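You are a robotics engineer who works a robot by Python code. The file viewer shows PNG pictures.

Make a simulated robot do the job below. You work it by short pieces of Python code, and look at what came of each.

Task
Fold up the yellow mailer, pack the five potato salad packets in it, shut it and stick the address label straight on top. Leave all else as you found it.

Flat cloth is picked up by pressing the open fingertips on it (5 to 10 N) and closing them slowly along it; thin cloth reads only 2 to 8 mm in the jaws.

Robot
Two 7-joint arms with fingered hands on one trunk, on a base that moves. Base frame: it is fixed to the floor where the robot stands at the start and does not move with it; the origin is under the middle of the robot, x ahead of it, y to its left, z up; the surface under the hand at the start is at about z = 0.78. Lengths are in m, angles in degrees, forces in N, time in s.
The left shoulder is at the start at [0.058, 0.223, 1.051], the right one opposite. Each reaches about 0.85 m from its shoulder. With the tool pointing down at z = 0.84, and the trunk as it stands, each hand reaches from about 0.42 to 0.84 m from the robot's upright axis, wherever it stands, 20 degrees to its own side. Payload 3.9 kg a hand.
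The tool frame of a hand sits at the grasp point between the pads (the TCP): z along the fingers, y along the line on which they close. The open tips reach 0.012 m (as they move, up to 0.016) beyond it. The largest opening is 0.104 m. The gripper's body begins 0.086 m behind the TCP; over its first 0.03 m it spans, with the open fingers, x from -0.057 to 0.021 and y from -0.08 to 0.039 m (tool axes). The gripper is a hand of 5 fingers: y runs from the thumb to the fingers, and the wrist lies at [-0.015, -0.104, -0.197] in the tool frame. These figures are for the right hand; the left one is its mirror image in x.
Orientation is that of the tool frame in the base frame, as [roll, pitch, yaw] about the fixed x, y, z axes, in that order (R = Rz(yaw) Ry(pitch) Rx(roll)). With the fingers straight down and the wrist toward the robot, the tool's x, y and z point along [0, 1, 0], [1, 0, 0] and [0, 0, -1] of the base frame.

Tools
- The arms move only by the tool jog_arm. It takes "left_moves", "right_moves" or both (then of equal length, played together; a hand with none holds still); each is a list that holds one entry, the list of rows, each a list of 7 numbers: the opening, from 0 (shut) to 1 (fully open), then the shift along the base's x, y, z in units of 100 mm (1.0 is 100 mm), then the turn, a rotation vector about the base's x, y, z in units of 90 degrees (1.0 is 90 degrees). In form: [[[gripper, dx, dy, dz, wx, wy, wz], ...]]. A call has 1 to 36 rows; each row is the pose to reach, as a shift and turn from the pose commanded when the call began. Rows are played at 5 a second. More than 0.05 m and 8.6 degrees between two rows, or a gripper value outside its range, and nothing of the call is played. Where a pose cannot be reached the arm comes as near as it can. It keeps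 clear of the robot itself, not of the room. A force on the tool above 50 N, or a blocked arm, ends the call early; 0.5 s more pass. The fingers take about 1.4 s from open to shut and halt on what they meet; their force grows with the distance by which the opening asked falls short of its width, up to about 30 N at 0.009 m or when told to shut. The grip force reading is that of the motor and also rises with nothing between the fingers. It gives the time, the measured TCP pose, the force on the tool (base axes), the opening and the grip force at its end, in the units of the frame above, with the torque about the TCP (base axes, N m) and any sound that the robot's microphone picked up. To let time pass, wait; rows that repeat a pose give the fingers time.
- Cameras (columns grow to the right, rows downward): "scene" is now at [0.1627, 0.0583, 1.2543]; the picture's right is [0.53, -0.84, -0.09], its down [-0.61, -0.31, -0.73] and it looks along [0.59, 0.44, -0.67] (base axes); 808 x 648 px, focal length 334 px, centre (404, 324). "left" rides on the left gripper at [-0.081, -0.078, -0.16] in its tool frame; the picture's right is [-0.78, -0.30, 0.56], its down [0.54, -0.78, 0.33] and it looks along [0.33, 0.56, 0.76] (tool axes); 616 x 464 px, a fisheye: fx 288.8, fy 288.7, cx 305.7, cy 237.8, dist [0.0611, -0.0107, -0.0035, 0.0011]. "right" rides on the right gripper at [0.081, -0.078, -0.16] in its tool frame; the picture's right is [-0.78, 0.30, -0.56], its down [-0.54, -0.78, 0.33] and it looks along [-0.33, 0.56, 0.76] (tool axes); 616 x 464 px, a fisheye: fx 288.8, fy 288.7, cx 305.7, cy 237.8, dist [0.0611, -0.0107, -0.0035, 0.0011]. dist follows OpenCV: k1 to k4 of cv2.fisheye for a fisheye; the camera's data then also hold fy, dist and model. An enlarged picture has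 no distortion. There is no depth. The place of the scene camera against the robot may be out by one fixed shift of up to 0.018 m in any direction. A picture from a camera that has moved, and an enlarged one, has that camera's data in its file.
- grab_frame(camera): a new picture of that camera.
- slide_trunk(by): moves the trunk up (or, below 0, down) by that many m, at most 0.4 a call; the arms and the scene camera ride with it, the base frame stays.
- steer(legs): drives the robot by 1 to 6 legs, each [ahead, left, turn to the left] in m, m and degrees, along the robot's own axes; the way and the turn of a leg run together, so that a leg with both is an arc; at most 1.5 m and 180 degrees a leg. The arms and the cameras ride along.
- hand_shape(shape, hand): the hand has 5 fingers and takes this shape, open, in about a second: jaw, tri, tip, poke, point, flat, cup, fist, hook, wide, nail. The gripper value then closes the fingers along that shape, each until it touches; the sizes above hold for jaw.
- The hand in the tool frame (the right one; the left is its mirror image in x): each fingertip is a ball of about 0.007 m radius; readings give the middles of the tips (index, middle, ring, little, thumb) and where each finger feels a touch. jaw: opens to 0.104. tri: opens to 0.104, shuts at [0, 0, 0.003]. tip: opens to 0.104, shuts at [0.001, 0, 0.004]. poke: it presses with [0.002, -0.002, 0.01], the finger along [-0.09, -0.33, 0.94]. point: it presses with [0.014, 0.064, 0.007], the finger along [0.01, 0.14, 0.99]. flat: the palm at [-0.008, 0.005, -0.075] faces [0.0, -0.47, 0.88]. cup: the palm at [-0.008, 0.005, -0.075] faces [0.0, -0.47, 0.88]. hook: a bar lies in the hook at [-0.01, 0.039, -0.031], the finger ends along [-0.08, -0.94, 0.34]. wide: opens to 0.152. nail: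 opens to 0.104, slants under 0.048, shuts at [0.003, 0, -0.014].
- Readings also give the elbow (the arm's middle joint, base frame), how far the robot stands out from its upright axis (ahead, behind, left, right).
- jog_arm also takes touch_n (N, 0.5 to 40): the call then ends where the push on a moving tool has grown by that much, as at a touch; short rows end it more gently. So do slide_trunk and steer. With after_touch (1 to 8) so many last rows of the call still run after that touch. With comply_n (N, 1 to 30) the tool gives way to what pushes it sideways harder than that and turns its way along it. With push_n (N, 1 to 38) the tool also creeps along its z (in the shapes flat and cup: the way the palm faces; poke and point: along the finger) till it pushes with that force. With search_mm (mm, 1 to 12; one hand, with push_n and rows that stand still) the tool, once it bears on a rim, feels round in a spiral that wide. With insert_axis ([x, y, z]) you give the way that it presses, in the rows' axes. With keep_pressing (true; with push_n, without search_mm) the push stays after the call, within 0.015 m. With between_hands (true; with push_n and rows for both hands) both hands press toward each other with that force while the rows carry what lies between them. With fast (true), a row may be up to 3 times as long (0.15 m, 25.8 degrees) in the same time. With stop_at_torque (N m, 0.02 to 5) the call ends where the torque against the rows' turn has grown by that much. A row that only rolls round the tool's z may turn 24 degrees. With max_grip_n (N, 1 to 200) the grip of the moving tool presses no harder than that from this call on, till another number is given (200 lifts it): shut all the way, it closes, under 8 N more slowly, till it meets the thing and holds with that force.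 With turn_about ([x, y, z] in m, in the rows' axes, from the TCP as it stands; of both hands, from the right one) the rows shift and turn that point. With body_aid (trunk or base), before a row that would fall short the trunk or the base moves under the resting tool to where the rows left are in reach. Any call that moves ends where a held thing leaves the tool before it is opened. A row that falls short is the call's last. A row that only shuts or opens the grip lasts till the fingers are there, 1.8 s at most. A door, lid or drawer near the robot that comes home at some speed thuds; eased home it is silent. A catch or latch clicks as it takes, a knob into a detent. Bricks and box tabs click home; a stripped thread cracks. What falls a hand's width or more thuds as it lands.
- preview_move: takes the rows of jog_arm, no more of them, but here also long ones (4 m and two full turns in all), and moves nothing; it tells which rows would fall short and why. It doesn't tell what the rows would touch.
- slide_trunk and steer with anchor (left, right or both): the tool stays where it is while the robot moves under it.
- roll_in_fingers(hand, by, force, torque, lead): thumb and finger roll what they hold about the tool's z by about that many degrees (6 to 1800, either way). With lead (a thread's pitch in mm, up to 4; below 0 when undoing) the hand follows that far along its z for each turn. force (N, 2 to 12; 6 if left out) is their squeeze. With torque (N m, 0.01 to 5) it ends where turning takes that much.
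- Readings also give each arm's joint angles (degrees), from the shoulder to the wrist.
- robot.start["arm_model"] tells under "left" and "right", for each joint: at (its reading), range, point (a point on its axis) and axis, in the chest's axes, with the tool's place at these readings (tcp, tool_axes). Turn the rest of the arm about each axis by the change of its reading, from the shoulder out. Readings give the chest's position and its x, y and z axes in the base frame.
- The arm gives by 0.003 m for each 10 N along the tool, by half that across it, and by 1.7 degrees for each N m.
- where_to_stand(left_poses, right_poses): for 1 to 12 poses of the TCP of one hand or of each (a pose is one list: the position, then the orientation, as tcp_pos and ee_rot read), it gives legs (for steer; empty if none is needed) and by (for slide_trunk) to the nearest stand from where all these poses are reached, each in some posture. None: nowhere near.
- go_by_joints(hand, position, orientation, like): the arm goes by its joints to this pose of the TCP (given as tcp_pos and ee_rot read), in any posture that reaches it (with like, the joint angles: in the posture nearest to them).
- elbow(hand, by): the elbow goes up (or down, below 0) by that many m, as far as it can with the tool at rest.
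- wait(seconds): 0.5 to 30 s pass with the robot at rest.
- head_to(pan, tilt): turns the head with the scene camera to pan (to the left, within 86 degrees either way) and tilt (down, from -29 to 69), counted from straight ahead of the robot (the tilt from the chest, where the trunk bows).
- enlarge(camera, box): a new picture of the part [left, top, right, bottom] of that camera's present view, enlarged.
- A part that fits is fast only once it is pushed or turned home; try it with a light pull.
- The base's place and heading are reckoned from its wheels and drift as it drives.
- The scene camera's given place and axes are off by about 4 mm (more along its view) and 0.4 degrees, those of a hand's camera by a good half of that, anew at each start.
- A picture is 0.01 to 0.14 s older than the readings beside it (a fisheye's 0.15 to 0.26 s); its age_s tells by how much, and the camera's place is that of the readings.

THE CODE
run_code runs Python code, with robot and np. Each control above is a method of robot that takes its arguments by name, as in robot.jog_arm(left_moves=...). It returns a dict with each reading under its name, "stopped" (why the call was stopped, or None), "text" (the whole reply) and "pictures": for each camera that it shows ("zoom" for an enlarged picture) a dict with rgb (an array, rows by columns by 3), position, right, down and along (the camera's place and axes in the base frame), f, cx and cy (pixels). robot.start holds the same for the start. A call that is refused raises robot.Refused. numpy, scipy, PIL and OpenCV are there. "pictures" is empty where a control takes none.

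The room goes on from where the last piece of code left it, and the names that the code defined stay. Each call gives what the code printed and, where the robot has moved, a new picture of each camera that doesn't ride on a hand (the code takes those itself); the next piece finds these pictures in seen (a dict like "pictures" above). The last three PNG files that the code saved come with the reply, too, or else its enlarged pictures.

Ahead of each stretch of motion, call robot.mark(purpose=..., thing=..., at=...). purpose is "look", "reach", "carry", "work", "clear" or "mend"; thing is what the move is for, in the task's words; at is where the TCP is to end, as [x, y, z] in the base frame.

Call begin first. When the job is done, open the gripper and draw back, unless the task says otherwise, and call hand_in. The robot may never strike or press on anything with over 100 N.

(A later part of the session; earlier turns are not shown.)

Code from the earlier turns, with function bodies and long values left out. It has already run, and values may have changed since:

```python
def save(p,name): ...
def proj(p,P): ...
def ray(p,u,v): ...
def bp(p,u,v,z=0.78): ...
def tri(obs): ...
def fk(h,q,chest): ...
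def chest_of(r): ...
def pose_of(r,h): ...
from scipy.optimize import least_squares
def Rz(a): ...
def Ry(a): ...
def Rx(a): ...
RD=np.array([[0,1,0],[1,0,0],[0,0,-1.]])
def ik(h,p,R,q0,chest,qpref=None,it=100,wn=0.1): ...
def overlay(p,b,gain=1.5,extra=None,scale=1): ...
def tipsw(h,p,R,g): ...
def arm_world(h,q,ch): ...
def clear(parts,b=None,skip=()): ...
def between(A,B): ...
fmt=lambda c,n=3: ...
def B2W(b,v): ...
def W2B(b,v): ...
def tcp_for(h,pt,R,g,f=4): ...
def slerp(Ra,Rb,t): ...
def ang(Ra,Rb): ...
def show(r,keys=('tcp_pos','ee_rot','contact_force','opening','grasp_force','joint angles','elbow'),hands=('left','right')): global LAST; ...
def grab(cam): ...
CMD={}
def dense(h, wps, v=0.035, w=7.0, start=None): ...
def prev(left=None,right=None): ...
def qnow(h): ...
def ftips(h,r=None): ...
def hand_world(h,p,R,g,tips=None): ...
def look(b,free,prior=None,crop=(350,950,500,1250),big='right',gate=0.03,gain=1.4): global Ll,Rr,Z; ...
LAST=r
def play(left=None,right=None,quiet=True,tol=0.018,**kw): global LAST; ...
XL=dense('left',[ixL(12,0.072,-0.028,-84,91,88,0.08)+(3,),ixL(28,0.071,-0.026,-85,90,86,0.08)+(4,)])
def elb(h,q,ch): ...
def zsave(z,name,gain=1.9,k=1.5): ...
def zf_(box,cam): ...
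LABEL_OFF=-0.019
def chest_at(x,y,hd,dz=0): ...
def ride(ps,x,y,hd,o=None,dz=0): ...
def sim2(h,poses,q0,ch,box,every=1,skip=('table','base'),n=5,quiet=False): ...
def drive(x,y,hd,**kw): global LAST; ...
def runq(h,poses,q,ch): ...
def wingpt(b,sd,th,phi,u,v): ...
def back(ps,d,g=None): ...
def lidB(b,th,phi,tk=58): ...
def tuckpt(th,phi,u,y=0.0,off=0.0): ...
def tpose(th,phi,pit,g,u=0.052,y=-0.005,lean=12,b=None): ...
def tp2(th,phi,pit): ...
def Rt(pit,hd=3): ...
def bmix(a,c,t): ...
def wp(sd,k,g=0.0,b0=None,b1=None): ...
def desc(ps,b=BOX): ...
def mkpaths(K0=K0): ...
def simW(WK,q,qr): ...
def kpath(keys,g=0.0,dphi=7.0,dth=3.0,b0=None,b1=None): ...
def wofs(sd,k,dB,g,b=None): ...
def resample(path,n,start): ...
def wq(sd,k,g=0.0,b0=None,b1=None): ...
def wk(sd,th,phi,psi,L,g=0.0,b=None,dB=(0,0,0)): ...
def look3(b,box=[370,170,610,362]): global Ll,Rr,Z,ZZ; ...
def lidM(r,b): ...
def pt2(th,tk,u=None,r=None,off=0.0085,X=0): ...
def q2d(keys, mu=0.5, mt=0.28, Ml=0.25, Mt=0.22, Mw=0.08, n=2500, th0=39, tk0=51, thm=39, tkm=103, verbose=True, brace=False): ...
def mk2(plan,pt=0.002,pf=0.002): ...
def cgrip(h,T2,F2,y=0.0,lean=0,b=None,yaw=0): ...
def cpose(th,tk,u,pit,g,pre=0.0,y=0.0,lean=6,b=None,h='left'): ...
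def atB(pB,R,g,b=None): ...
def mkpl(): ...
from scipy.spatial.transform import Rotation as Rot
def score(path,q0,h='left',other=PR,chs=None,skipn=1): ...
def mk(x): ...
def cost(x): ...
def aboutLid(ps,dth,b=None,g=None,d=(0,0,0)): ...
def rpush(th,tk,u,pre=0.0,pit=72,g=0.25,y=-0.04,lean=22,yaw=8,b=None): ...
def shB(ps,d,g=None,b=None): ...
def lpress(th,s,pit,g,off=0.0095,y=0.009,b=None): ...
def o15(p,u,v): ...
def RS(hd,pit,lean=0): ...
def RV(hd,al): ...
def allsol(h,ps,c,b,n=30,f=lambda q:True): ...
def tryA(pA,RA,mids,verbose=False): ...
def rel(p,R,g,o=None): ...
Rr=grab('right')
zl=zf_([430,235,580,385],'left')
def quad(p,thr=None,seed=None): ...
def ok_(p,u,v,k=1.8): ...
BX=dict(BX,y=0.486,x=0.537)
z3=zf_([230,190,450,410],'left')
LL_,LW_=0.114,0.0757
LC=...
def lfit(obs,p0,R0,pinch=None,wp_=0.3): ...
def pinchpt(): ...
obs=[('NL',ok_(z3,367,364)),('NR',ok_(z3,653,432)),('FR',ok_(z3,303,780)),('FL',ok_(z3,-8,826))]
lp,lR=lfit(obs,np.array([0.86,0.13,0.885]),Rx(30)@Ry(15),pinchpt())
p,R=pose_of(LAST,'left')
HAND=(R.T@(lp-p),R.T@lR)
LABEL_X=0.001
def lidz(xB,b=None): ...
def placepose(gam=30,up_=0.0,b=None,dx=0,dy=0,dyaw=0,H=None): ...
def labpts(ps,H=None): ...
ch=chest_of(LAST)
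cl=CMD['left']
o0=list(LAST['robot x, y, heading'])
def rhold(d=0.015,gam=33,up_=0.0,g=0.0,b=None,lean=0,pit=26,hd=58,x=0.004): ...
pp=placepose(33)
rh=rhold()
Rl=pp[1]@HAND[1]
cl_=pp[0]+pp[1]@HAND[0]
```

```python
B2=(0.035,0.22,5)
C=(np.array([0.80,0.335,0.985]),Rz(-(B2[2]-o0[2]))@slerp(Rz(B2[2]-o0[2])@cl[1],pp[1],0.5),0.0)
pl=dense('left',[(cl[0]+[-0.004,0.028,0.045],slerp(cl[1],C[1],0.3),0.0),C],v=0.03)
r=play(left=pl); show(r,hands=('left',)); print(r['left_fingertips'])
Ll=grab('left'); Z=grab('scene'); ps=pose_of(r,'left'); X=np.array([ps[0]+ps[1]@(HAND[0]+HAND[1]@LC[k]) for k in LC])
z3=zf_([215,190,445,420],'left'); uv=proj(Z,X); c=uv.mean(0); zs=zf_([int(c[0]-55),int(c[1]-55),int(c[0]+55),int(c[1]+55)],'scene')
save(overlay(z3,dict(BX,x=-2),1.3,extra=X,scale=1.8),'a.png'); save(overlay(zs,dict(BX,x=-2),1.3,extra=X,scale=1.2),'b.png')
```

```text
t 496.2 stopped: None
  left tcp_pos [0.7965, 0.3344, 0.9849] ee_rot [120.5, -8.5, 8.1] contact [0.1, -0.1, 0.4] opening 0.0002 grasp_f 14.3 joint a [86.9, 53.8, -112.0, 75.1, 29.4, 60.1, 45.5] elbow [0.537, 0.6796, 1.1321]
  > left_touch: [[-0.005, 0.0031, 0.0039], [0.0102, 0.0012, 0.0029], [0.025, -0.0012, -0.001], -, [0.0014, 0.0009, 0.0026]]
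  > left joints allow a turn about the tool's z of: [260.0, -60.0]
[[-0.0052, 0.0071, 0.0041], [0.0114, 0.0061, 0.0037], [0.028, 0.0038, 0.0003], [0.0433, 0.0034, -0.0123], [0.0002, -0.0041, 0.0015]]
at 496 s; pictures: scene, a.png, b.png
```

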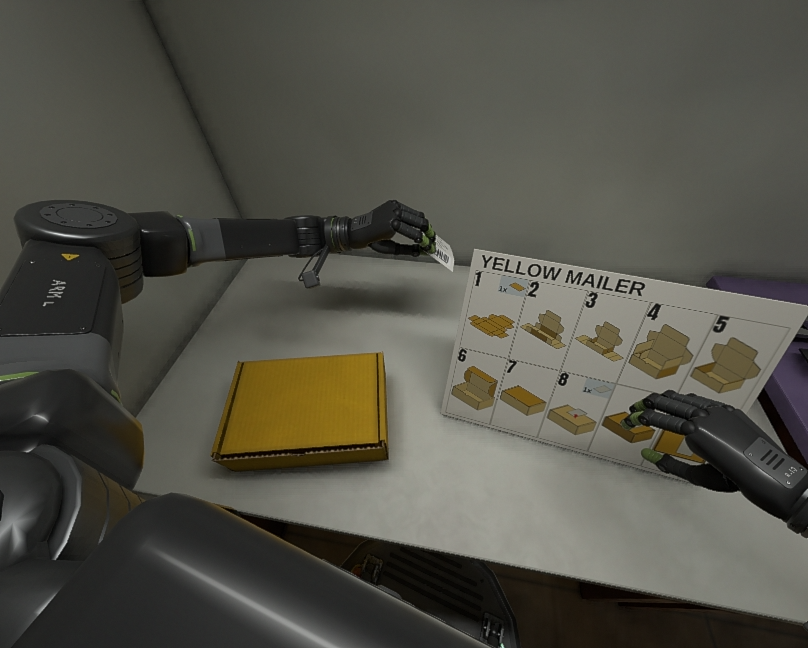

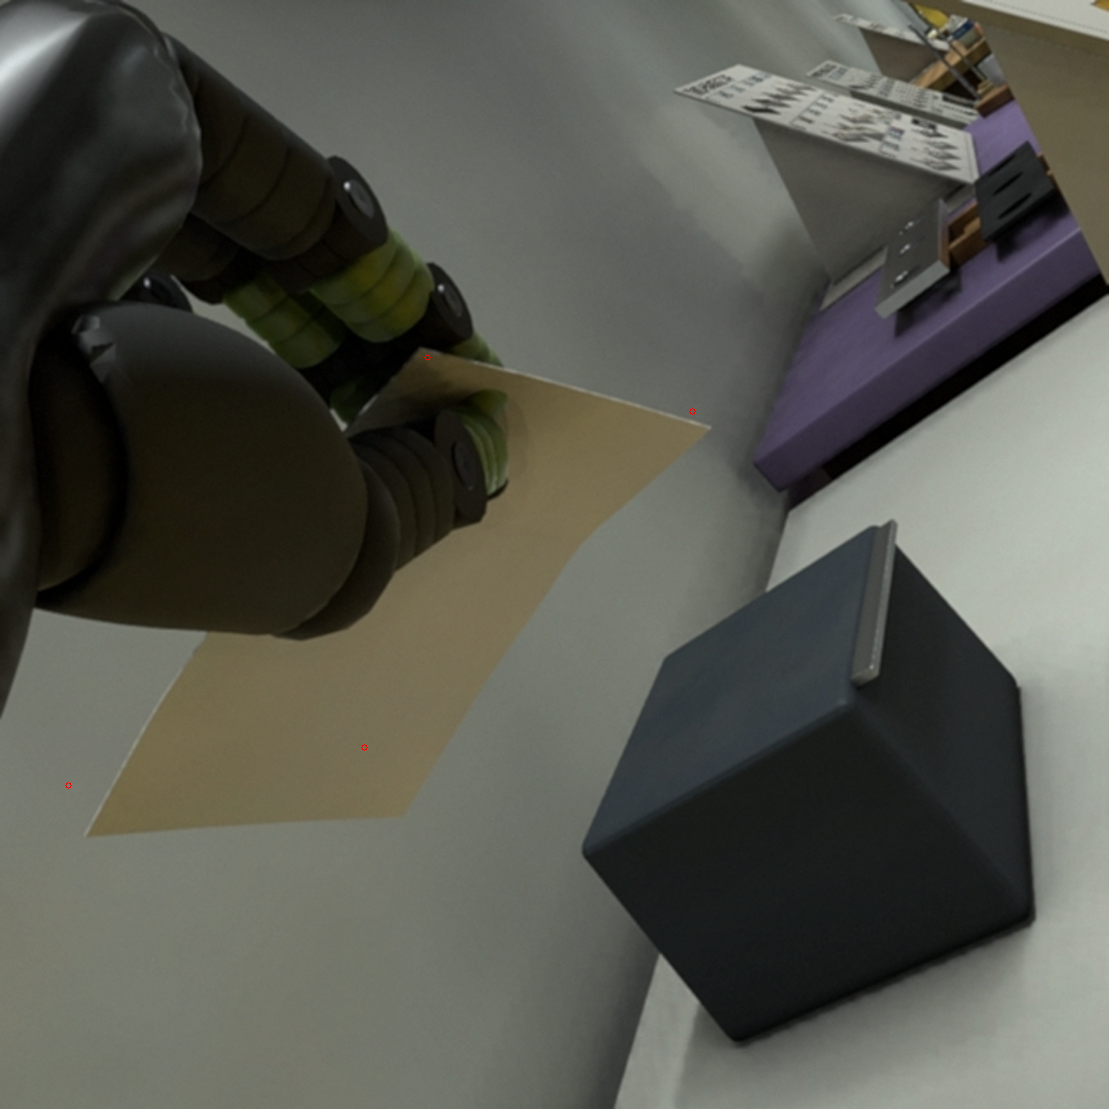

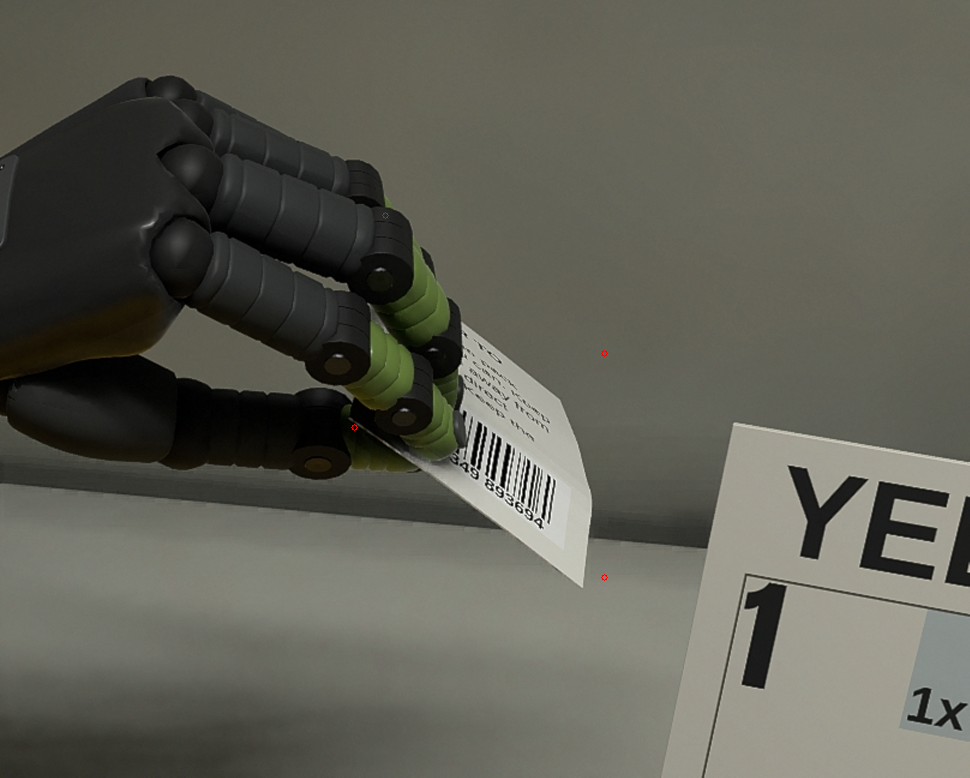

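```python
LL_=0.1125
LC={'NL':np.array([-LL_/2,LW_/2,0]),'NR':np.array([-LL_/2,-LW_/2,0]),'FR':np.array([LL_/2,-LW_/2,0]),'FL':np.array([LL_/2,LW_/2,0])}
obsL=[('NL',ok_(z3,421,348)),('NR',ok_(z3,711,427)),('FR',ok_(z3,403,816)),('FL',ok_(z3,86,836))]
obsS=[('NL',ok_(zs,349,418,1.2)),('NR',ok_(zs,583,587,1.2)),('FR',ok_(zs,558,397,1.2))]
p,R=pose_of(LAST,'left'); l0=(p+R@HAND[0],R@HAND[1])
for o_ in (obsL,obsL+obsS):
    lp,lR=lfit(o_,*l0); print('  pinch in label',np.round(lR.T@(pinchpt()-lp),4))
for k in ('NL','NR','FR'):
    X,e=tri([dict(obsL)[k],dict(obsS)[k]]); print(k,np.round(X,4),np.round(lp+lR@LC[k],4),[v.tolist() for v in e])
HAND=(R.T@(lp-p),R.T@lR); print(np.round(HAND[0],4),np.round(HAND[1],3))
for gam in (30,34,38):
    pp=placepose(gam); print(gam,np.round(pp[0],3),'z',np.round(pp[1][:,2],2),'x',np.round(pp[1][:,0],2),fmt(clear(hand_world('left',*pp),BX),5))
```

```text
lfit rms 0.06 mm centre [0.8353 0.3238 0.9629] rpy [37.2 12.8  8.5]
  pinch in label [-0.0405  0.0184  0.0025]
lfit rms 0.97 mm centre [0.8351 0.3249 0.9635] rpy [37.  12.8  8.6]
  pinch in label [-0.0404  0.0172  0.0027]
NL [0.7816 0.3473 0.9981] [0.7813 0.3474 0.9982] [[-2.7, -0.4], [0.7, 2.5]]
NR [0.7805 0.2863 0.9538] [0.7804 0.2861 0.9538] [[-2.4, -0.4], [0.1, 2.7]]
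FR [0.8884 0.303  0.9293] [0.8889 0.3025 0.9288] [[-2.8, -0.5], [0.7, 3.2]]
[ 0.0333 -0.0154  0.0263] [[ 0.932  0.212  0.296]
 [-0.318  0.078  0.945]
 [ 0.177 -0.974  0.14 ]]
30 [0.5   0.468 0.892] z [ 0.42 -0.83 -0.36] x [0.88 0.28 0.39] thumb/lid:-3 wrist/oL:-0 wrist/sL:-0 wrist/iL:2 wrist/FL:2
34 [0.501 0.466 0.895] z [ 0.42 -0.8  -0.42] x [0.89 0.25 0.39] thumb/lid:5 wrist/oL:13 wrist/sL:13 wrist/iL:13 wrist/FL:15
38 [0.501 0.464 0.899] z [ 0.41 -0.77 -0.48] x [0.89 0.23 0.39] thumb/lid:12 wrist/sL:25 wrist/oL:25 wrist/iL:26 wrist/FL:27
at 496 s; pictures: none, as the robot has not moved
```

```python
o0=list(LAST['robot x, y, heading']); bs=[np.array(o0)+(np.array(B2)-o0)*t for t in np.linspace(0,1,13)]; ps=pose_of(LAST,'left')+(0.0,)
print('label',min((clear({'l':labpts(ride(ps,*b_))},BX)[0][0].round(3),clear({'l':labpts(ride(ps,*b_))},BX)[0][2]) for b_ in bs))
sim2('left',[ride(ps,*b_) for b_ in bs],qnow('left'),[chest_at(*b_) for b_ in bs],BX,quiet=True)
pr_=pose_of(LAST,'right')+(0.3,); sim2('right',[ride(pr_,*b_) for b_ in bs],qnow('right'),[chest_at(*b_) for b_ in bs],BX,quiet=True,skip=('base',))
r=drive(*B2); show(r); print(CMD['left'][2])
BX=look(BX,['x','y','yaw'],crop=(200,800,450,1200),big='left',gate=0.02); print(BX)
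```

```text
label (np.float64(0.059), 'card')
   worst fore/wall:60@12 wrist/oL:79@8 wrist/sL:79@8 wrist/iL:79@8 wrist/B:80@8 wrist/lid:80@8
   worst ring/card:56@0 thumb/table:120@2 thumb/foot:134@0 idx/F:263@12 idx/FR:264@12 idx/oR:266@12
base [0.0456, 0.2179, 5.3] stopped None []
t 498.2 stopped: None
  left tcp_pos [0.5682, 0.4513, 0.9854] ee_rot [120.4, -8.7, 23.5] contact [0.2, -0.5, -0.4] opening 0.0002 grasp_f 15.1 joint a [86.8, 53.8, -111.9, 75.0, 29.5, 60.2, 45.4] elbow [0.2254, 0.7164, 1.1336]
  right tcp_pos [0.4054, 0.0678, 0.9235] ee_rot [147.7, 0.2, 147.2] contact [-0.6, 0.2, 0.1] opening 0.0315 grasp_f 0.1 joint a [61.3, 88.3, -88.9, 134.5, -31.9, 1.5, 98.3] elbow [0.1377, -0.3252, 1.1443]
  > left_touch: [[-0.0062, 0.0031, 0.004], [0.0096, 0.0001, 0.0042], [0.0245, -0.0012, -0.0008], -, [0.0013, 0.0012, 0.0029]]
0.0
sfit {'x': '0.5322±0.8', 'y': '0.489±1.1', 'yaw': '15.3±0.6'} n [132, 107, 107] med 1.2 in2mm 67%
left [[0.02, -0.054, 0.206], [0.036, -0.051, 0.207], [0.051, -0.044, 0.21], [0.065, -0.031, 0.218], [0.026, -0.045, 0.198]]
right [[-0.222, -0.355, 0.148], [-0.211, -0.367, 0.149], [-0.2, -0.381, 0.153], [-0.194, -0.394, 0.164], [-0.247, -0.386, 0.125]]
{'x': 0.5322, 'y': 0.489, 'yaw': 15.3, 'F': 85.0, 'z': 0.783, 'B': 89, 'lid': 91.5, 'wL': 90, 'sR': 90, 'iR': 90, 'FR': 90, 'BR': 90, 'oR': 90, 'FL': 90, 'BL': 90, 'oL': 90, 'sL': 90, 'iL': 90, 'tuck': 90, 'wR': 90}
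at 498 s; pictures: scene, a.png, b.png
```

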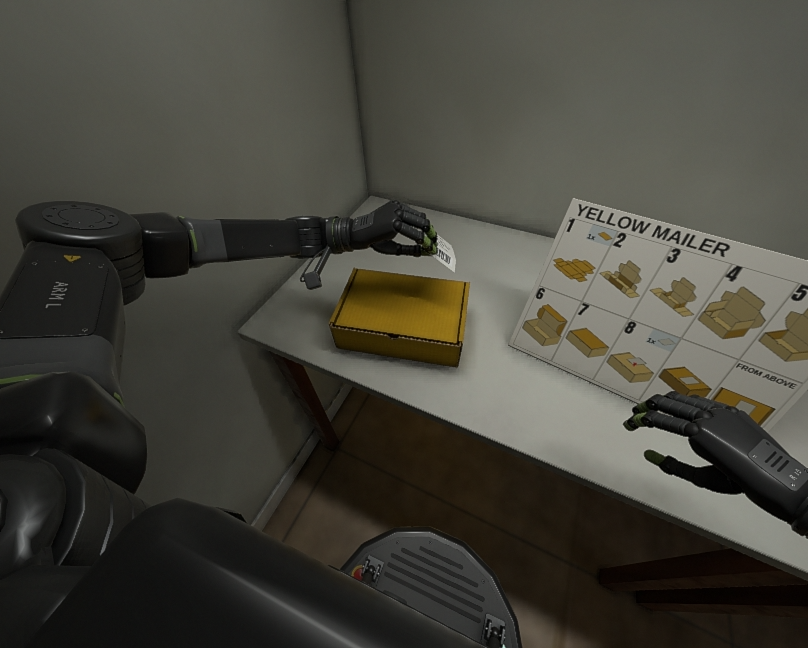

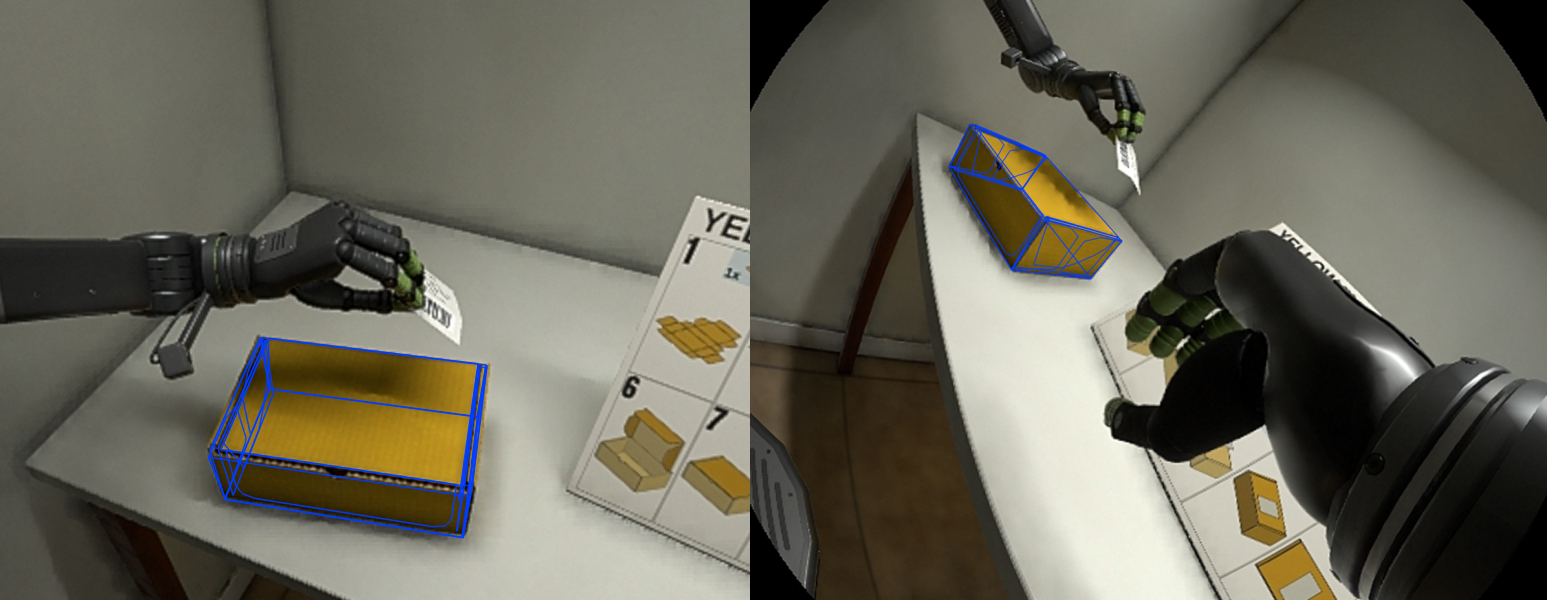

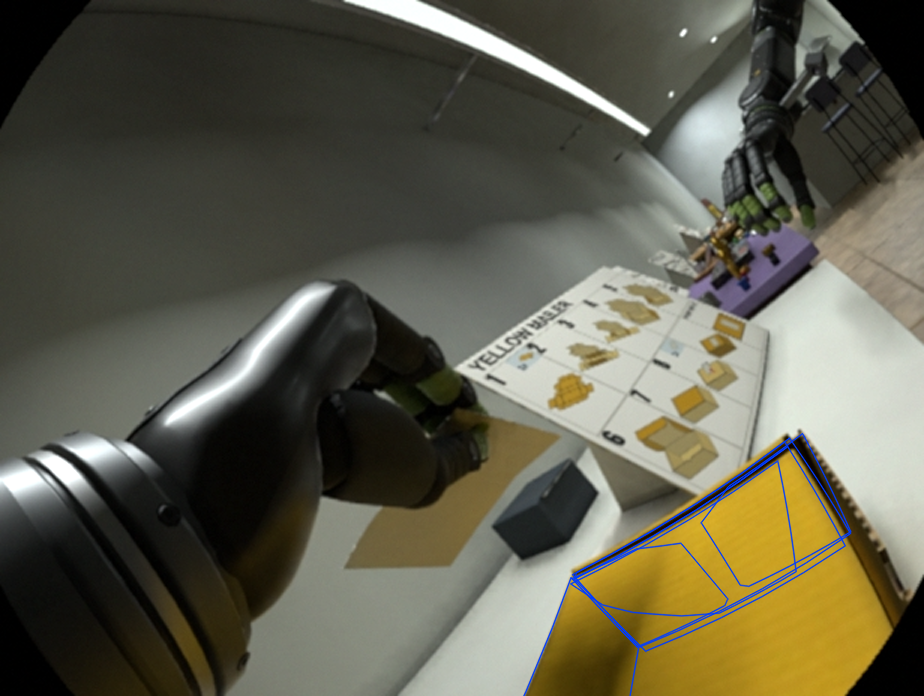

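```python
zs=zf_([320,245,490,385],'scene'); zsave(zs,'a.png',1.5,1.6)
zr=zf_([130,70,310,230],'right'); zsave(zr,'b.png',1.3,1.6); BOXPIC={'zs':zs,'zr':zr,'L':Ll}
def rhold(d=0.014,gam=35,up_=0.0,g=0.0,b=None,lean=0,pit=6,hd=55,x=0.02):
    b=b or BX; s,c=np.sin(np.radians(gam)),np.cos(np.radians(gam)); R=Rz(hd)@Ry(-pit)@Rx(lean)@RD
    return (tcp_for('right',B2W(b,np.array([x,LABEL_OFF-LW_/2+d*c-0.0075*s,lidz(x,b)+d*s+0.0075*c+up_])),R,g,0),R,g)
ch=chest_of(LAST); pp=placepose(35); Rl=pp[1]@HAND[1]; cl_=pp[0]+pp[1]@HAND[0]
for kw in (dict(),dict(hd=45),dict(hd=45,x=0.028),dict(hd=40,lean=6,x=0.024)):
    rh=rhold(**kw); r0=CMD['right']; p3=dense('right',[(np.array([0.49,0.30,0.965]),slerp(r0[1],rh[1],0.75),0.08),rhold(up_=0.04,**kw),rh]); q,E,M,err=runq('right',p3,qnow('right'),ch)
    print(kw,len(p3),np.round(np.degrees(q)).astype(int),'m%.0f'%M,between(hand_world('left',*pp),hand_world('right',*rh)),np.round((tipsw('right',*rh)-cl_)@Rl*1000)[[0,1,4]].tolist(),fmt(clear(hand_world('right',*rh),BX),3))
```

```text
{} 15 [ 115  -20 -146   69   -6    4  158] m1 (np.float64(0.03260608044870659), 'lit', 'idx') [[19.0, -24.0, 7.0], [30.0, -35.0, 15.0], [12.0, -36.0, 15.0]] thumb/lid:6 mid/lid:6 idx/lid:6
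{'hd': 45} 15 [ 122  -22 -146   72   19    0  152] m1 (np.float64(0.034622694378703966), 'lit', 'idx') [[19.0, -24.0, 7.0], [28.0, -36.0, 16.0], [9.0, -34.0, 15.0]] thumb/lid:6 mid/lid:6 idx/lid:6
{'hd': 45, 'x': 0.028} 15 [ 121  -22 -146   70   -1    2  171] m1 (np.float64(0.04032401322902509), 'lit', 'idx') [[27.0, -24.0, 7.0], [36.0, -36.0, 16.0], [17.0, -34.0, 15.0]] thumb/lid:6 mid/lid:6 idx/lid:7
{'hd': 40, 'lean': 6, 'x': 0.024} 15 [ 120  -22 -146   72   23    0  153] m1 (np.float64(0.043526796413219444), 'ring', 'thumb') [[23.0, -24.0, 7.0], [31.0, -37.0, 15.0], [12.0, -34.0, 13.0]] mid/lid:5 thumb/lid:5 idx/lid:6
at 498 s; pictures: a.png, b.png
```

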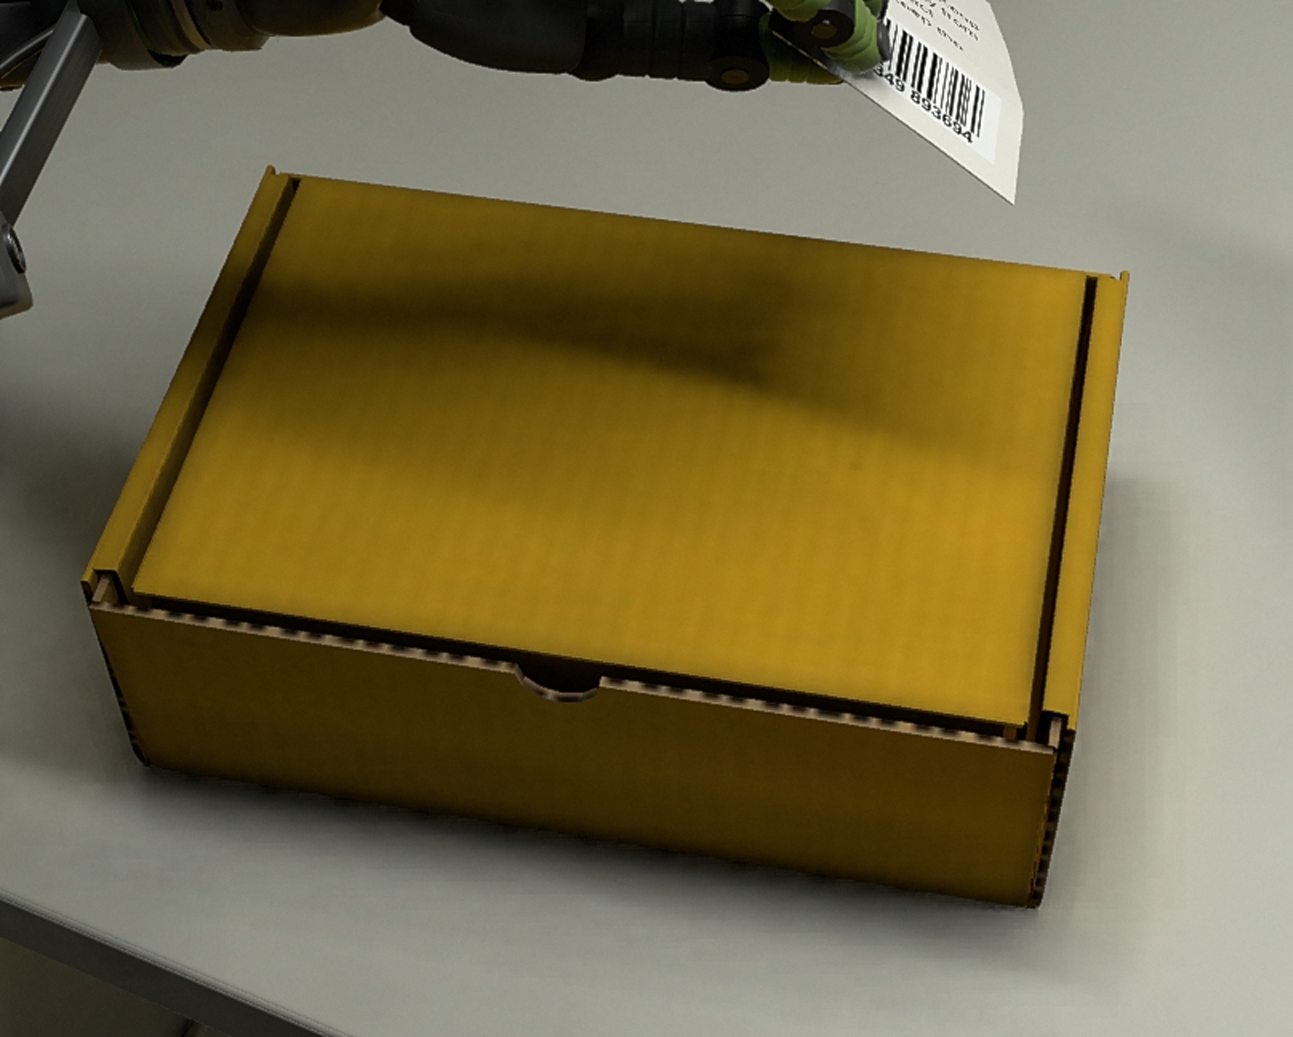

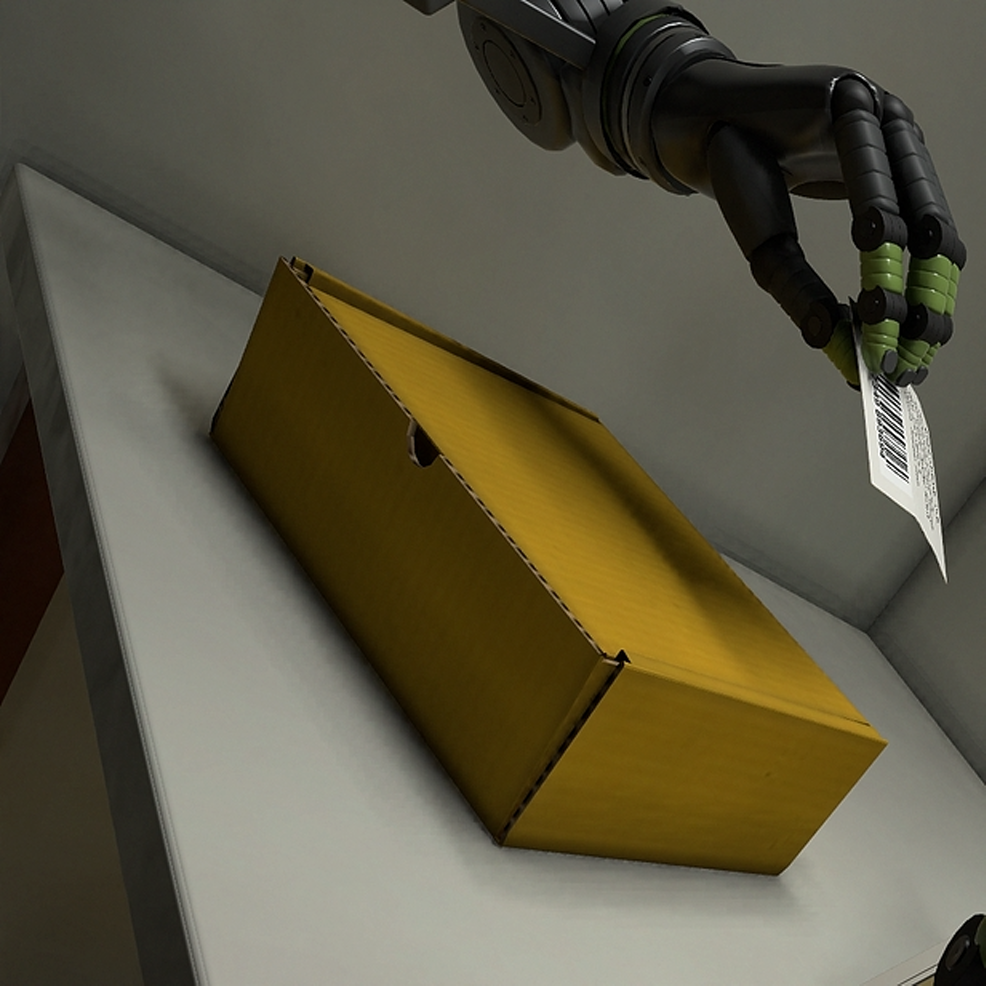

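```python
cs={'BL':(301,178),'BR':(1086,276),'FL':(132,592),'FR':(1026,724)}
zt={'B':0.8655,'F':0.861}
W_={k:bp(*ok_(zs,*v,1.6),z=zt[k[0]]) for k,v in cs.items()}
for k,v in W_.items(): print(k,np.round(v,4),np.round(W2B(BX,v),4))
for a,c in (('FR','BR'),('FL','BL')): print('yaw side',np.degrees(np.arctan2(*(W_[c]-W_[a])[[1,0]])).round(2))
for a,c in (('FR','FL'),('BR','BL')): print('yaw edge',(np.degrees(np.arctan2(*(W_[c]-W_[a])[[1,0]]))-90).round(2),np.linalg.norm(W_[c]-W_[a]).round(4))
X,e=tri([ok_(zs,132,592,1.6),ok_(zr,312,288,1.6)]); print('lid FL',np.round(X,4),e)
X,e=tri([ok_(zs,1128,272,1.6),ok_(zr,886,742,1.6)]); print('box BR top',np.round(X,4),np.round(W2B(BX,X),4),e)
X,e=tri([ok_(zs,1040,906,1.6),ok_(zr,503,846,1.6)]); print('box FR bottom',np.round(X,4),np.round(W2B(BX,X),4),e)
for kw in (dict(hd=55,pit=6),dict(hd=50,pit=12)):
    print(kw); allsol('right',rhold(**kw),ch,BX,n=40)
```

```text
BL [0.5803 0.6235 0.8655] [0.0819 0.1171 0.0825]
BR [0.6417 0.396  0.8655] [ 0.0811 -0.1186  0.0825]
FL [0.4259 0.5804 0.861 ] [-0.0784  0.1162  0.078 ]
FR [0.4883 0.3542 0.861 ] [-0.0779 -0.1185  0.078 ]
yaw side 15.25
yaw side 15.6
yaw edge 15.41 0.2347
yaw edge 15.11 0.2357
lid FL [0.4264 0.5814 0.8593] [array([-0.5,  0.9]), array([0.8, 0.1])]
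box BR top [0.6456 0.3857 0.8669] [ 0.0821 -0.1296  0.0839] [array([-1.6,  1.7]), array([1.5, 0. ])]
box FR bottom [0.4893 0.3425 0.7824] [-0.08   -0.13   -0.0006] [array([-0.4,  0.6]), array([0.6, 0. ])]
{'hd': 55, 'pit': 6}
     [ 45 -22 -25  68  13 -74 -15] m1 [0.29 0.15 0.95] fore/F:134 fore/oR:135 fore/FR:135
     [ 53 -12 -43  68  28 -69  -1] m11 [0.33 0.1  0.97] fore/table:138 upper/table:138 fore/oR:142
     [  66   -3  -66   68 -135   59 -166] m6 [0.37 0.06 1.02] fore/oR:152 fore/sR:152 fore/F:153
     [ 69  -1 -71  68  49 -56  17] m22 [0.38 0.05 1.04] fore/oR:154 fore/sR:154 fore/iR:155
     [  87    0  -99   68 -113   40 -150] m22 [0.41 0.05 1.12] fore/oR:154 fore/sR:154 fore/iR:155
     [ 100   -5 -122   68   83  -24   38] m18 [0.4  0.07 1.19] fore/oR:154 fore/sR:154 fore/iR:155
{'hd': 50, 'pit': 12}
     [ 39 -22 -25  75   8 -69 -12] m1 [0.26 0.15 0.93] fore/F:128 fore/FR:129 fore/oR:129
     [ 49  -9 -45  75  23 -64   7] m14 [0.32 0.09 0.95] fore/table:122 upper/table:122 fore/F:133
     [  50   -8  -47   75 -156   64 -171] m1 [0.32 0.08 0.95] fore/table:124 upper/table:124 fore/F:135
     [ 61  -1 -65  75  35 -57  23] m22 [0.36 0.04 1.  ] fore/oR:140 fore/sR:140 fore/F:140
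     [  63    0  -67   75 -144   56 -155] m17 [0.37 0.04 1.  ] fore/oR:140 fore/sR:140 fore/F:141
     [ 84   3 -98  75  49 -40  47] m26 [0.41 0.03 1.11] fore/oR:140 fore/sR:140 fore/F:141
     [  86    3 -102   75 -130   38 -130] m26 [0.41 0.03 1.12] fore/oR:140 fore/sR:140 fore/F:141
     [  95    0 -114   75   53  -30   61] m23 [0.41 0.05 1.16] fore/oR:140 fore/sR:140 fore/F:141
     [ 113  -15 -144   75 -145   11  -67] m3 [0.37 0.12 1.25] fore/oR:140 fore/sR:140 fore/F:141
at 498 s; pictures: none, as the robot has not moved
```

```python
BX=dict(BX,lid=91.9,x=BX['x']+0.0003,y=BX['y']-0.001); LABEL_X=0.0015
RK=dict(hd=50,pit=9,x=0.022)
hov=rhold(up_=0.05,**RK); hov=(hov[0]+Rz(BX['yaw'])@[0,-0.02,0],hov[1],0.0)
qh,e=ik('right',hov[0],hov[1],np.radians([88,5,-100,85,45,-42,52]),ch); q0=qnow('right'); print(np.round(np.degrees(qh)),e)
pr=[]
for t in np.linspace(0,1,15)[1:]:
    q=q0+(qh-q0)*t; p,R=fk('right',q,ch)[:2]; pr.append((p,R,0.3*(1-t)))
p0,R0=fk('right',q0,ch)[:2]; off=CMD['right'][0]-p0; n=len(pr)
pr=[(p+off*(1-(i+1)/n)+[0,0,0.02*np.sin(np.pi*(i+1)/n)],R,g) for i,(p,R,g) in enumerate(pr)]; pr[-1]=hov
print([round(np.linalg.norm(a[0]-c[0]),3) for a,c in zip([CMD['right']]+pr,pr)],round(max(ang(a[1],c[1]) for a,c in zip([CMD['right']]+pr,pr)),1))
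qr=sim2('right',pr,q0,ch,BX,every=3,n=2,skip=('base',))
pp1=placepose(35,up_=0.012); pl=dense('left',[(pp1[0]+[0.006,0,0.035],slerp(CMD['left'][1],pp1[1],0.9),0.0,6),pp1+(4,)])
q=sim2('left',pl,qnow('left'),ch,BX,every=9,n=4)
print([round(between({**hand_world('left',*a),'l':labpts(a)},hand_world('right',*c))[0]*1000) for a,c in zip(pl+[pl[-1]]*4,pr)]); prev(left=pl+[pl[-1]]*4,right=pr)
```

```text
[  93.    5. -100.   77.   63.  -42.   43.] 1.1074784592982954e-06
[np.float64(0.036), np.float64(0.035), np.float64(0.035), np.float64(0.034), np.float64(0.033), np.float64(0.032), np.float64(0.031), np.float64(0.031), np.float64(0.03), np.float64(0.03), np.float64(0.03), np.float64(0.03), np.float64(0.031), np.float64(0.032)] 4.4
0 [0.438 0.083 0.927] e0 [ 72  83 -98 131 -32  -2 102] m13 el [ 0.17 -0.32  1.14] thumb/table:124 mid/table:148
3 [0.525 0.139 0.935] e0 [  86   64 -107  119  -20  -12  103] m25 el [ 0.27 -0.27  1.13] lit/card:80 ring/card:83
6 [0.585 0.213 0.935] e0 [  96   44 -116  107   -5  -19  104] m31 el [ 0.35 -0.19  1.17] lit/card:32 ring/card:35
9 [0.607 0.3   0.933] e0 [ 107   22 -126   94   14  -20  105] m21 el [ 0.4  -0.08  1.22] lit/card:16 ring/card:24
12 [0.588 0.389 0.93 ] e0 [ 119   -6 -143   81   40   -9  106] m4 el [0.38 0.07 1.29] thumb/sR:52 thumb/iR:52
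13 [0.572 0.417 0.93 ] e54 [ 124  -18 -146   78   51   -1  107] m1 el [0.34 0.13 1.31] thumb/lid:55 mid/lid:56
   worst lit/card:16@9 thumb/sR:52@12 thumb/iR:52@12 thumb/oR:53@12 thumb/lid:54@12 thumb/wR:54@12
0 [0.557 0.454 0.978] e0 [  85   54 -112   75   29   63   43] m35 el [0.22 0.71 1.13] fore/wall:57 upper/wall:57 wrist/oL:83 wrist/sL:83
9 [0.496 0.467 0.907] e0 [  76   55 -112   71   24   76   25] m35 el [0.21 0.72 1.1 ] thumb/lid:19 wrist/oL:27 wrist/sL:27 wrist/iL:28
   worst thumb/lid:19@9 wrist/oL:27@9 wrist/sL:27@9 wrist/iL:28@9 wrist/FL:29@9 wrist/wL:31@9
[312, 288, 268, 250, 235, 224, 205, 183, 161, 137, 110, 84, 60, 43]
every row is in reach
at 498 s; pictures: scene
```

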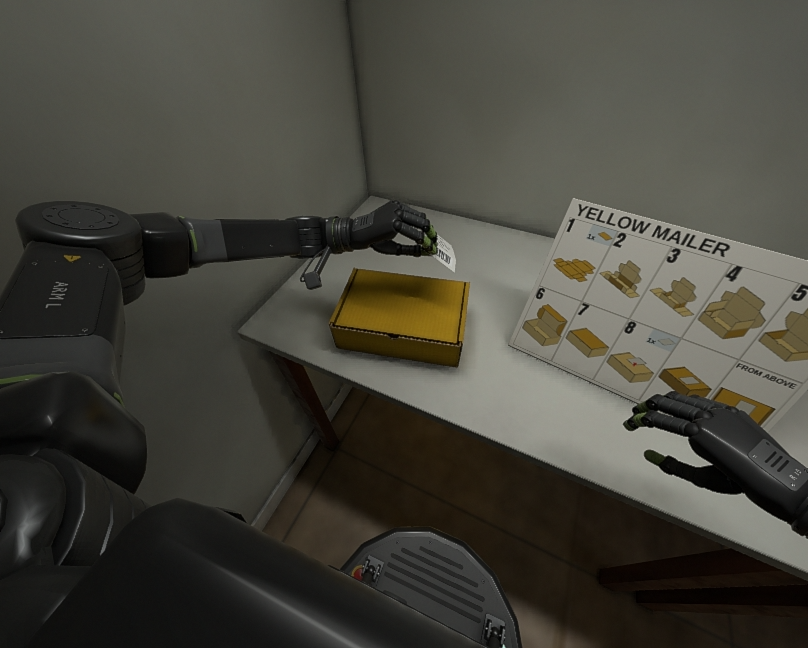

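```python
r0=CMD['right']
for kw,mid_ in ((dict(hd=50,pit=9),((0.49,0.30,0.93),Rz(45)@Ry(-32)@RD)),(dict(hd=50,pit=9),((0.49,0.30,0.93),Rz(30)@Ry(-35)@RD)),(dict(hd=42,pit=15),((0.49,0.28,0.93),Rz(25)@Ry(-40)@RD)),(dict(hd=50,pit=9),((0.49,0.25,0.91),Rz(35)@Ry(-50)@RD))):
    h0=rhold(x=0.022,**kw); hov=rhold(up_=0.05,x=0.022,**kw); hov=(hov[0]+Rz(BX['yaw'])@[0,-0.02,0],hov[1],0.0)
    pr=dense('right',[(np.array(mid_[0]),mid_[1],0.1),hov,h0]); q,E,M,err=runq('right',pr,qnow('right'),ch); print(kw,len(pr),np.round(np.degrees(q)).astype(int),'m%.0f'%M,np.round(E[-1],2),round(err,4))
g1=(np.array([0.47,0.33,0.945]),Rz(50)@Ry(-15)@RD,0.3); qh,e=ik('right',g1[0],g1[1],np.radians([70,20,-75,105,25,-50,45]),ch); print(np.round(np.degrees(qh)),e,np.round(elb('right',qh,ch),2))
w=9
for t in np.linspace(0,1,11):
    q=q0+(qh-q0)*t; p,R=fk('right',q,ch)[:2]; o_=clear({**hand_world('right',p,R,0.3),**arm_world('right',q,ch)},BX,('base',)); print(np.round(p,2),fmt(o_,1),end=' | ')
hov=rhold(up_=0.05,**RK); hov=(hov[0]+Rz(BX['yaw'])@[0,-0.02,0],hov[1],0.0)
q,E,M,err=runq('right',dense('right',[hov,rhold(**RK)],start=g1),qh,ch); print('\n',np.round(np.degrees(q)).astype(int),'m%.0f'%M,np.round(E[-1],2))
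```

```text
{'hd': 50, 'pit': 9} 15 [ 111  -13 -140   72   66  -12   77] m4 [0.38 0.11 1.24] 0.0
{'hd': 50, 'pit': 9} 15 [  96   -2 -116   72   63  -30   54] m6 [0.41 0.06 1.17] 0.0
{'hd': 42, 'pit': 15} 14 [  85    2 -102   79   37  -44   67] m5 [0.41 0.03 1.12] 0.0
{'hd': 50, 'pit': 9} 15 [  91    0 -107   72   59  -36   48] m8 [0.41 0.05 1.14] 0.0
[ 71.  24. -77. 116.  37. -64.  48.] 3.4819902425883597e-07 [ 0.38 -0.09  1.05]
[0.41 0.07 0.92] thumb/table:120 | [0.44 0.09 0.93] thumb/table:130 | [0.47 0.12 0.94] lit/card:137 | [0.49 0.14 0.95] lit/card:122 | [0.51 0.16 0.95] lit/card:109 | [0.52 0.19 0.96] ring/card:100 | [0.53 0.22 0.96] ring/card:96 | [0.52 0.25 0.95] lit/card:98 | [0.51 0.28 0.95] idx/oR:100 | [0.5  0.3  0.95] thumb/oR:81 | [0.47 0.33 0.95] thumb/F:73 | 
 [ 73   1 -81  72  46 -51  32] m24 [0.39 0.04 1.05]
at 498 s; pictures: none, as the robot has not moved
```

```python
pr=dense('right',[(np.array([0.495,0.27,0.925]),Rz(33)@Ry(-39)@RD,0.1),hov],v=0.033)
qr=sim2('right',pr,qnow('right'),ch,BX,quiet=True,skip=('base',)); print(np.round(np.degrees(qr)),len(pr))
pl=dense('left',[(pp1[0]+[0.006,0,0.035],slerp(CMD['left'][1],pp1[1],0.9),0.0,6),pp1+(len(pr)-7,)])
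print(min(between({**hand_world('left',*a),'l':labpts(a)},hand_world('right',*c))[0] for a,c in zip(pl+[pl[-1]]*4,pr)))
robot.mark(purpose='carry',thing='address label',at=[float(v) for v in placepose(35)[0]])
r=play(left=pl,right=pr); show(r)
def lablook(zoomL=True):
    global Z,Ll,Rr,zs,zr,zl,XL
    Z=grab('scene'); Ll=grab('left'); Rr=grab('right'); ps=pose_of(LAST,'left'); XL=np.array([ps[0]+ps[1]@(HAND[0]+HAND[1]@LC[k]) for k in LC])
    tg=np.array([B2W(BX,np.array([LABEL_X+sx*0.057,LABEL_OFF+sy*LW_/2,lidz(LABEL_X+sx*0.057)])) for sx in (-1,1) for sy in (-1,1)])
    c=proj(Z,B2W(BX,np.array([0,0,0.085]))); zs=zf_([int(c[0]-80),int(c[1]-65),int(c[0]+80),int(c[1]+65)],'scene')
    c=proj(Rr,B2W(BX,np.array([0,-0.03,0.085]))); zr=zf_([int(max(0,c[0]-150)),int(max(0,c[1]-140)),int(min(615,c[0]+150)),int(min(463,c[1]+140))],'right')
    zl=zf_([230,190,470,430],'left')
    for p,n,g in ((zs,'a.png',1.4),(zr,'b.png',1.1),(zl,'c.png',1.2)): save(overlay(p,dict(BX,x=-3),g,extra=np.vstack([XL,tg]),scale=1.6),n)
lablook(); print(np.round([W2B(BX,x_) for x_ in XL],4))
```

```text
worst thumb/sR:49@10 thumb/oR:49@10 thumb/iR:49@10 thumb/FR:52@9 thumb/wR:52@10 thumb/lid:52@10
[ 103.    2. -115.   77.   70.  -31.   50.] 13
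0.04255703484715326
  [right is [ 4.  2. -1.] mm off its aim]
t 502.5 stopped: None
  left tcp_pos [0.4967, 0.4693, 0.9058] ee_rot [118.4, -23.1, 15.1] contact [-0.6, -0.2, -0.3] opening 0.0002 grasp_f 15.8 joint a [75.9, 56.0, -111.2, 72.7, 22.6, 75.4, 25.5] elbow [0.2085, 0.7193, 1.0932]
  right tcp_pos [0.5756, 0.4185, 0.9291] ee_rot [171.2, -0.2, 140.2] contact [-0.3, -0.3, -0.2] opening 0.0 grasp_f 18.3 joint a [102.8, 2.7, -113.8, 77.5, 70.4, -31.7, 49.1] elbow [0.4084, 0.03, 1.2084]
  > left_touch: [[-0.0054, 0.002, 0.0041], [0.0098, 0.0001, 0.0035], [0.0248, -0.0009, -0.001], -, [0.001, 0.0014, 0.0031]]
  > left joints allow a turn about the tool's z of: [220.0, -120.0]
  > right joints allow a turn about the tool's z of: [90.0, -10.0]
[[-0.0553  0.007   0.1318]
 [-0.0545 -0.0551  0.0885]
 [ 0.058  -0.056   0.092 ]
 [ 0.0571  0.0061  0.1353]]
at 503 s; pictures: scene, a.png, b.png, c.png
```

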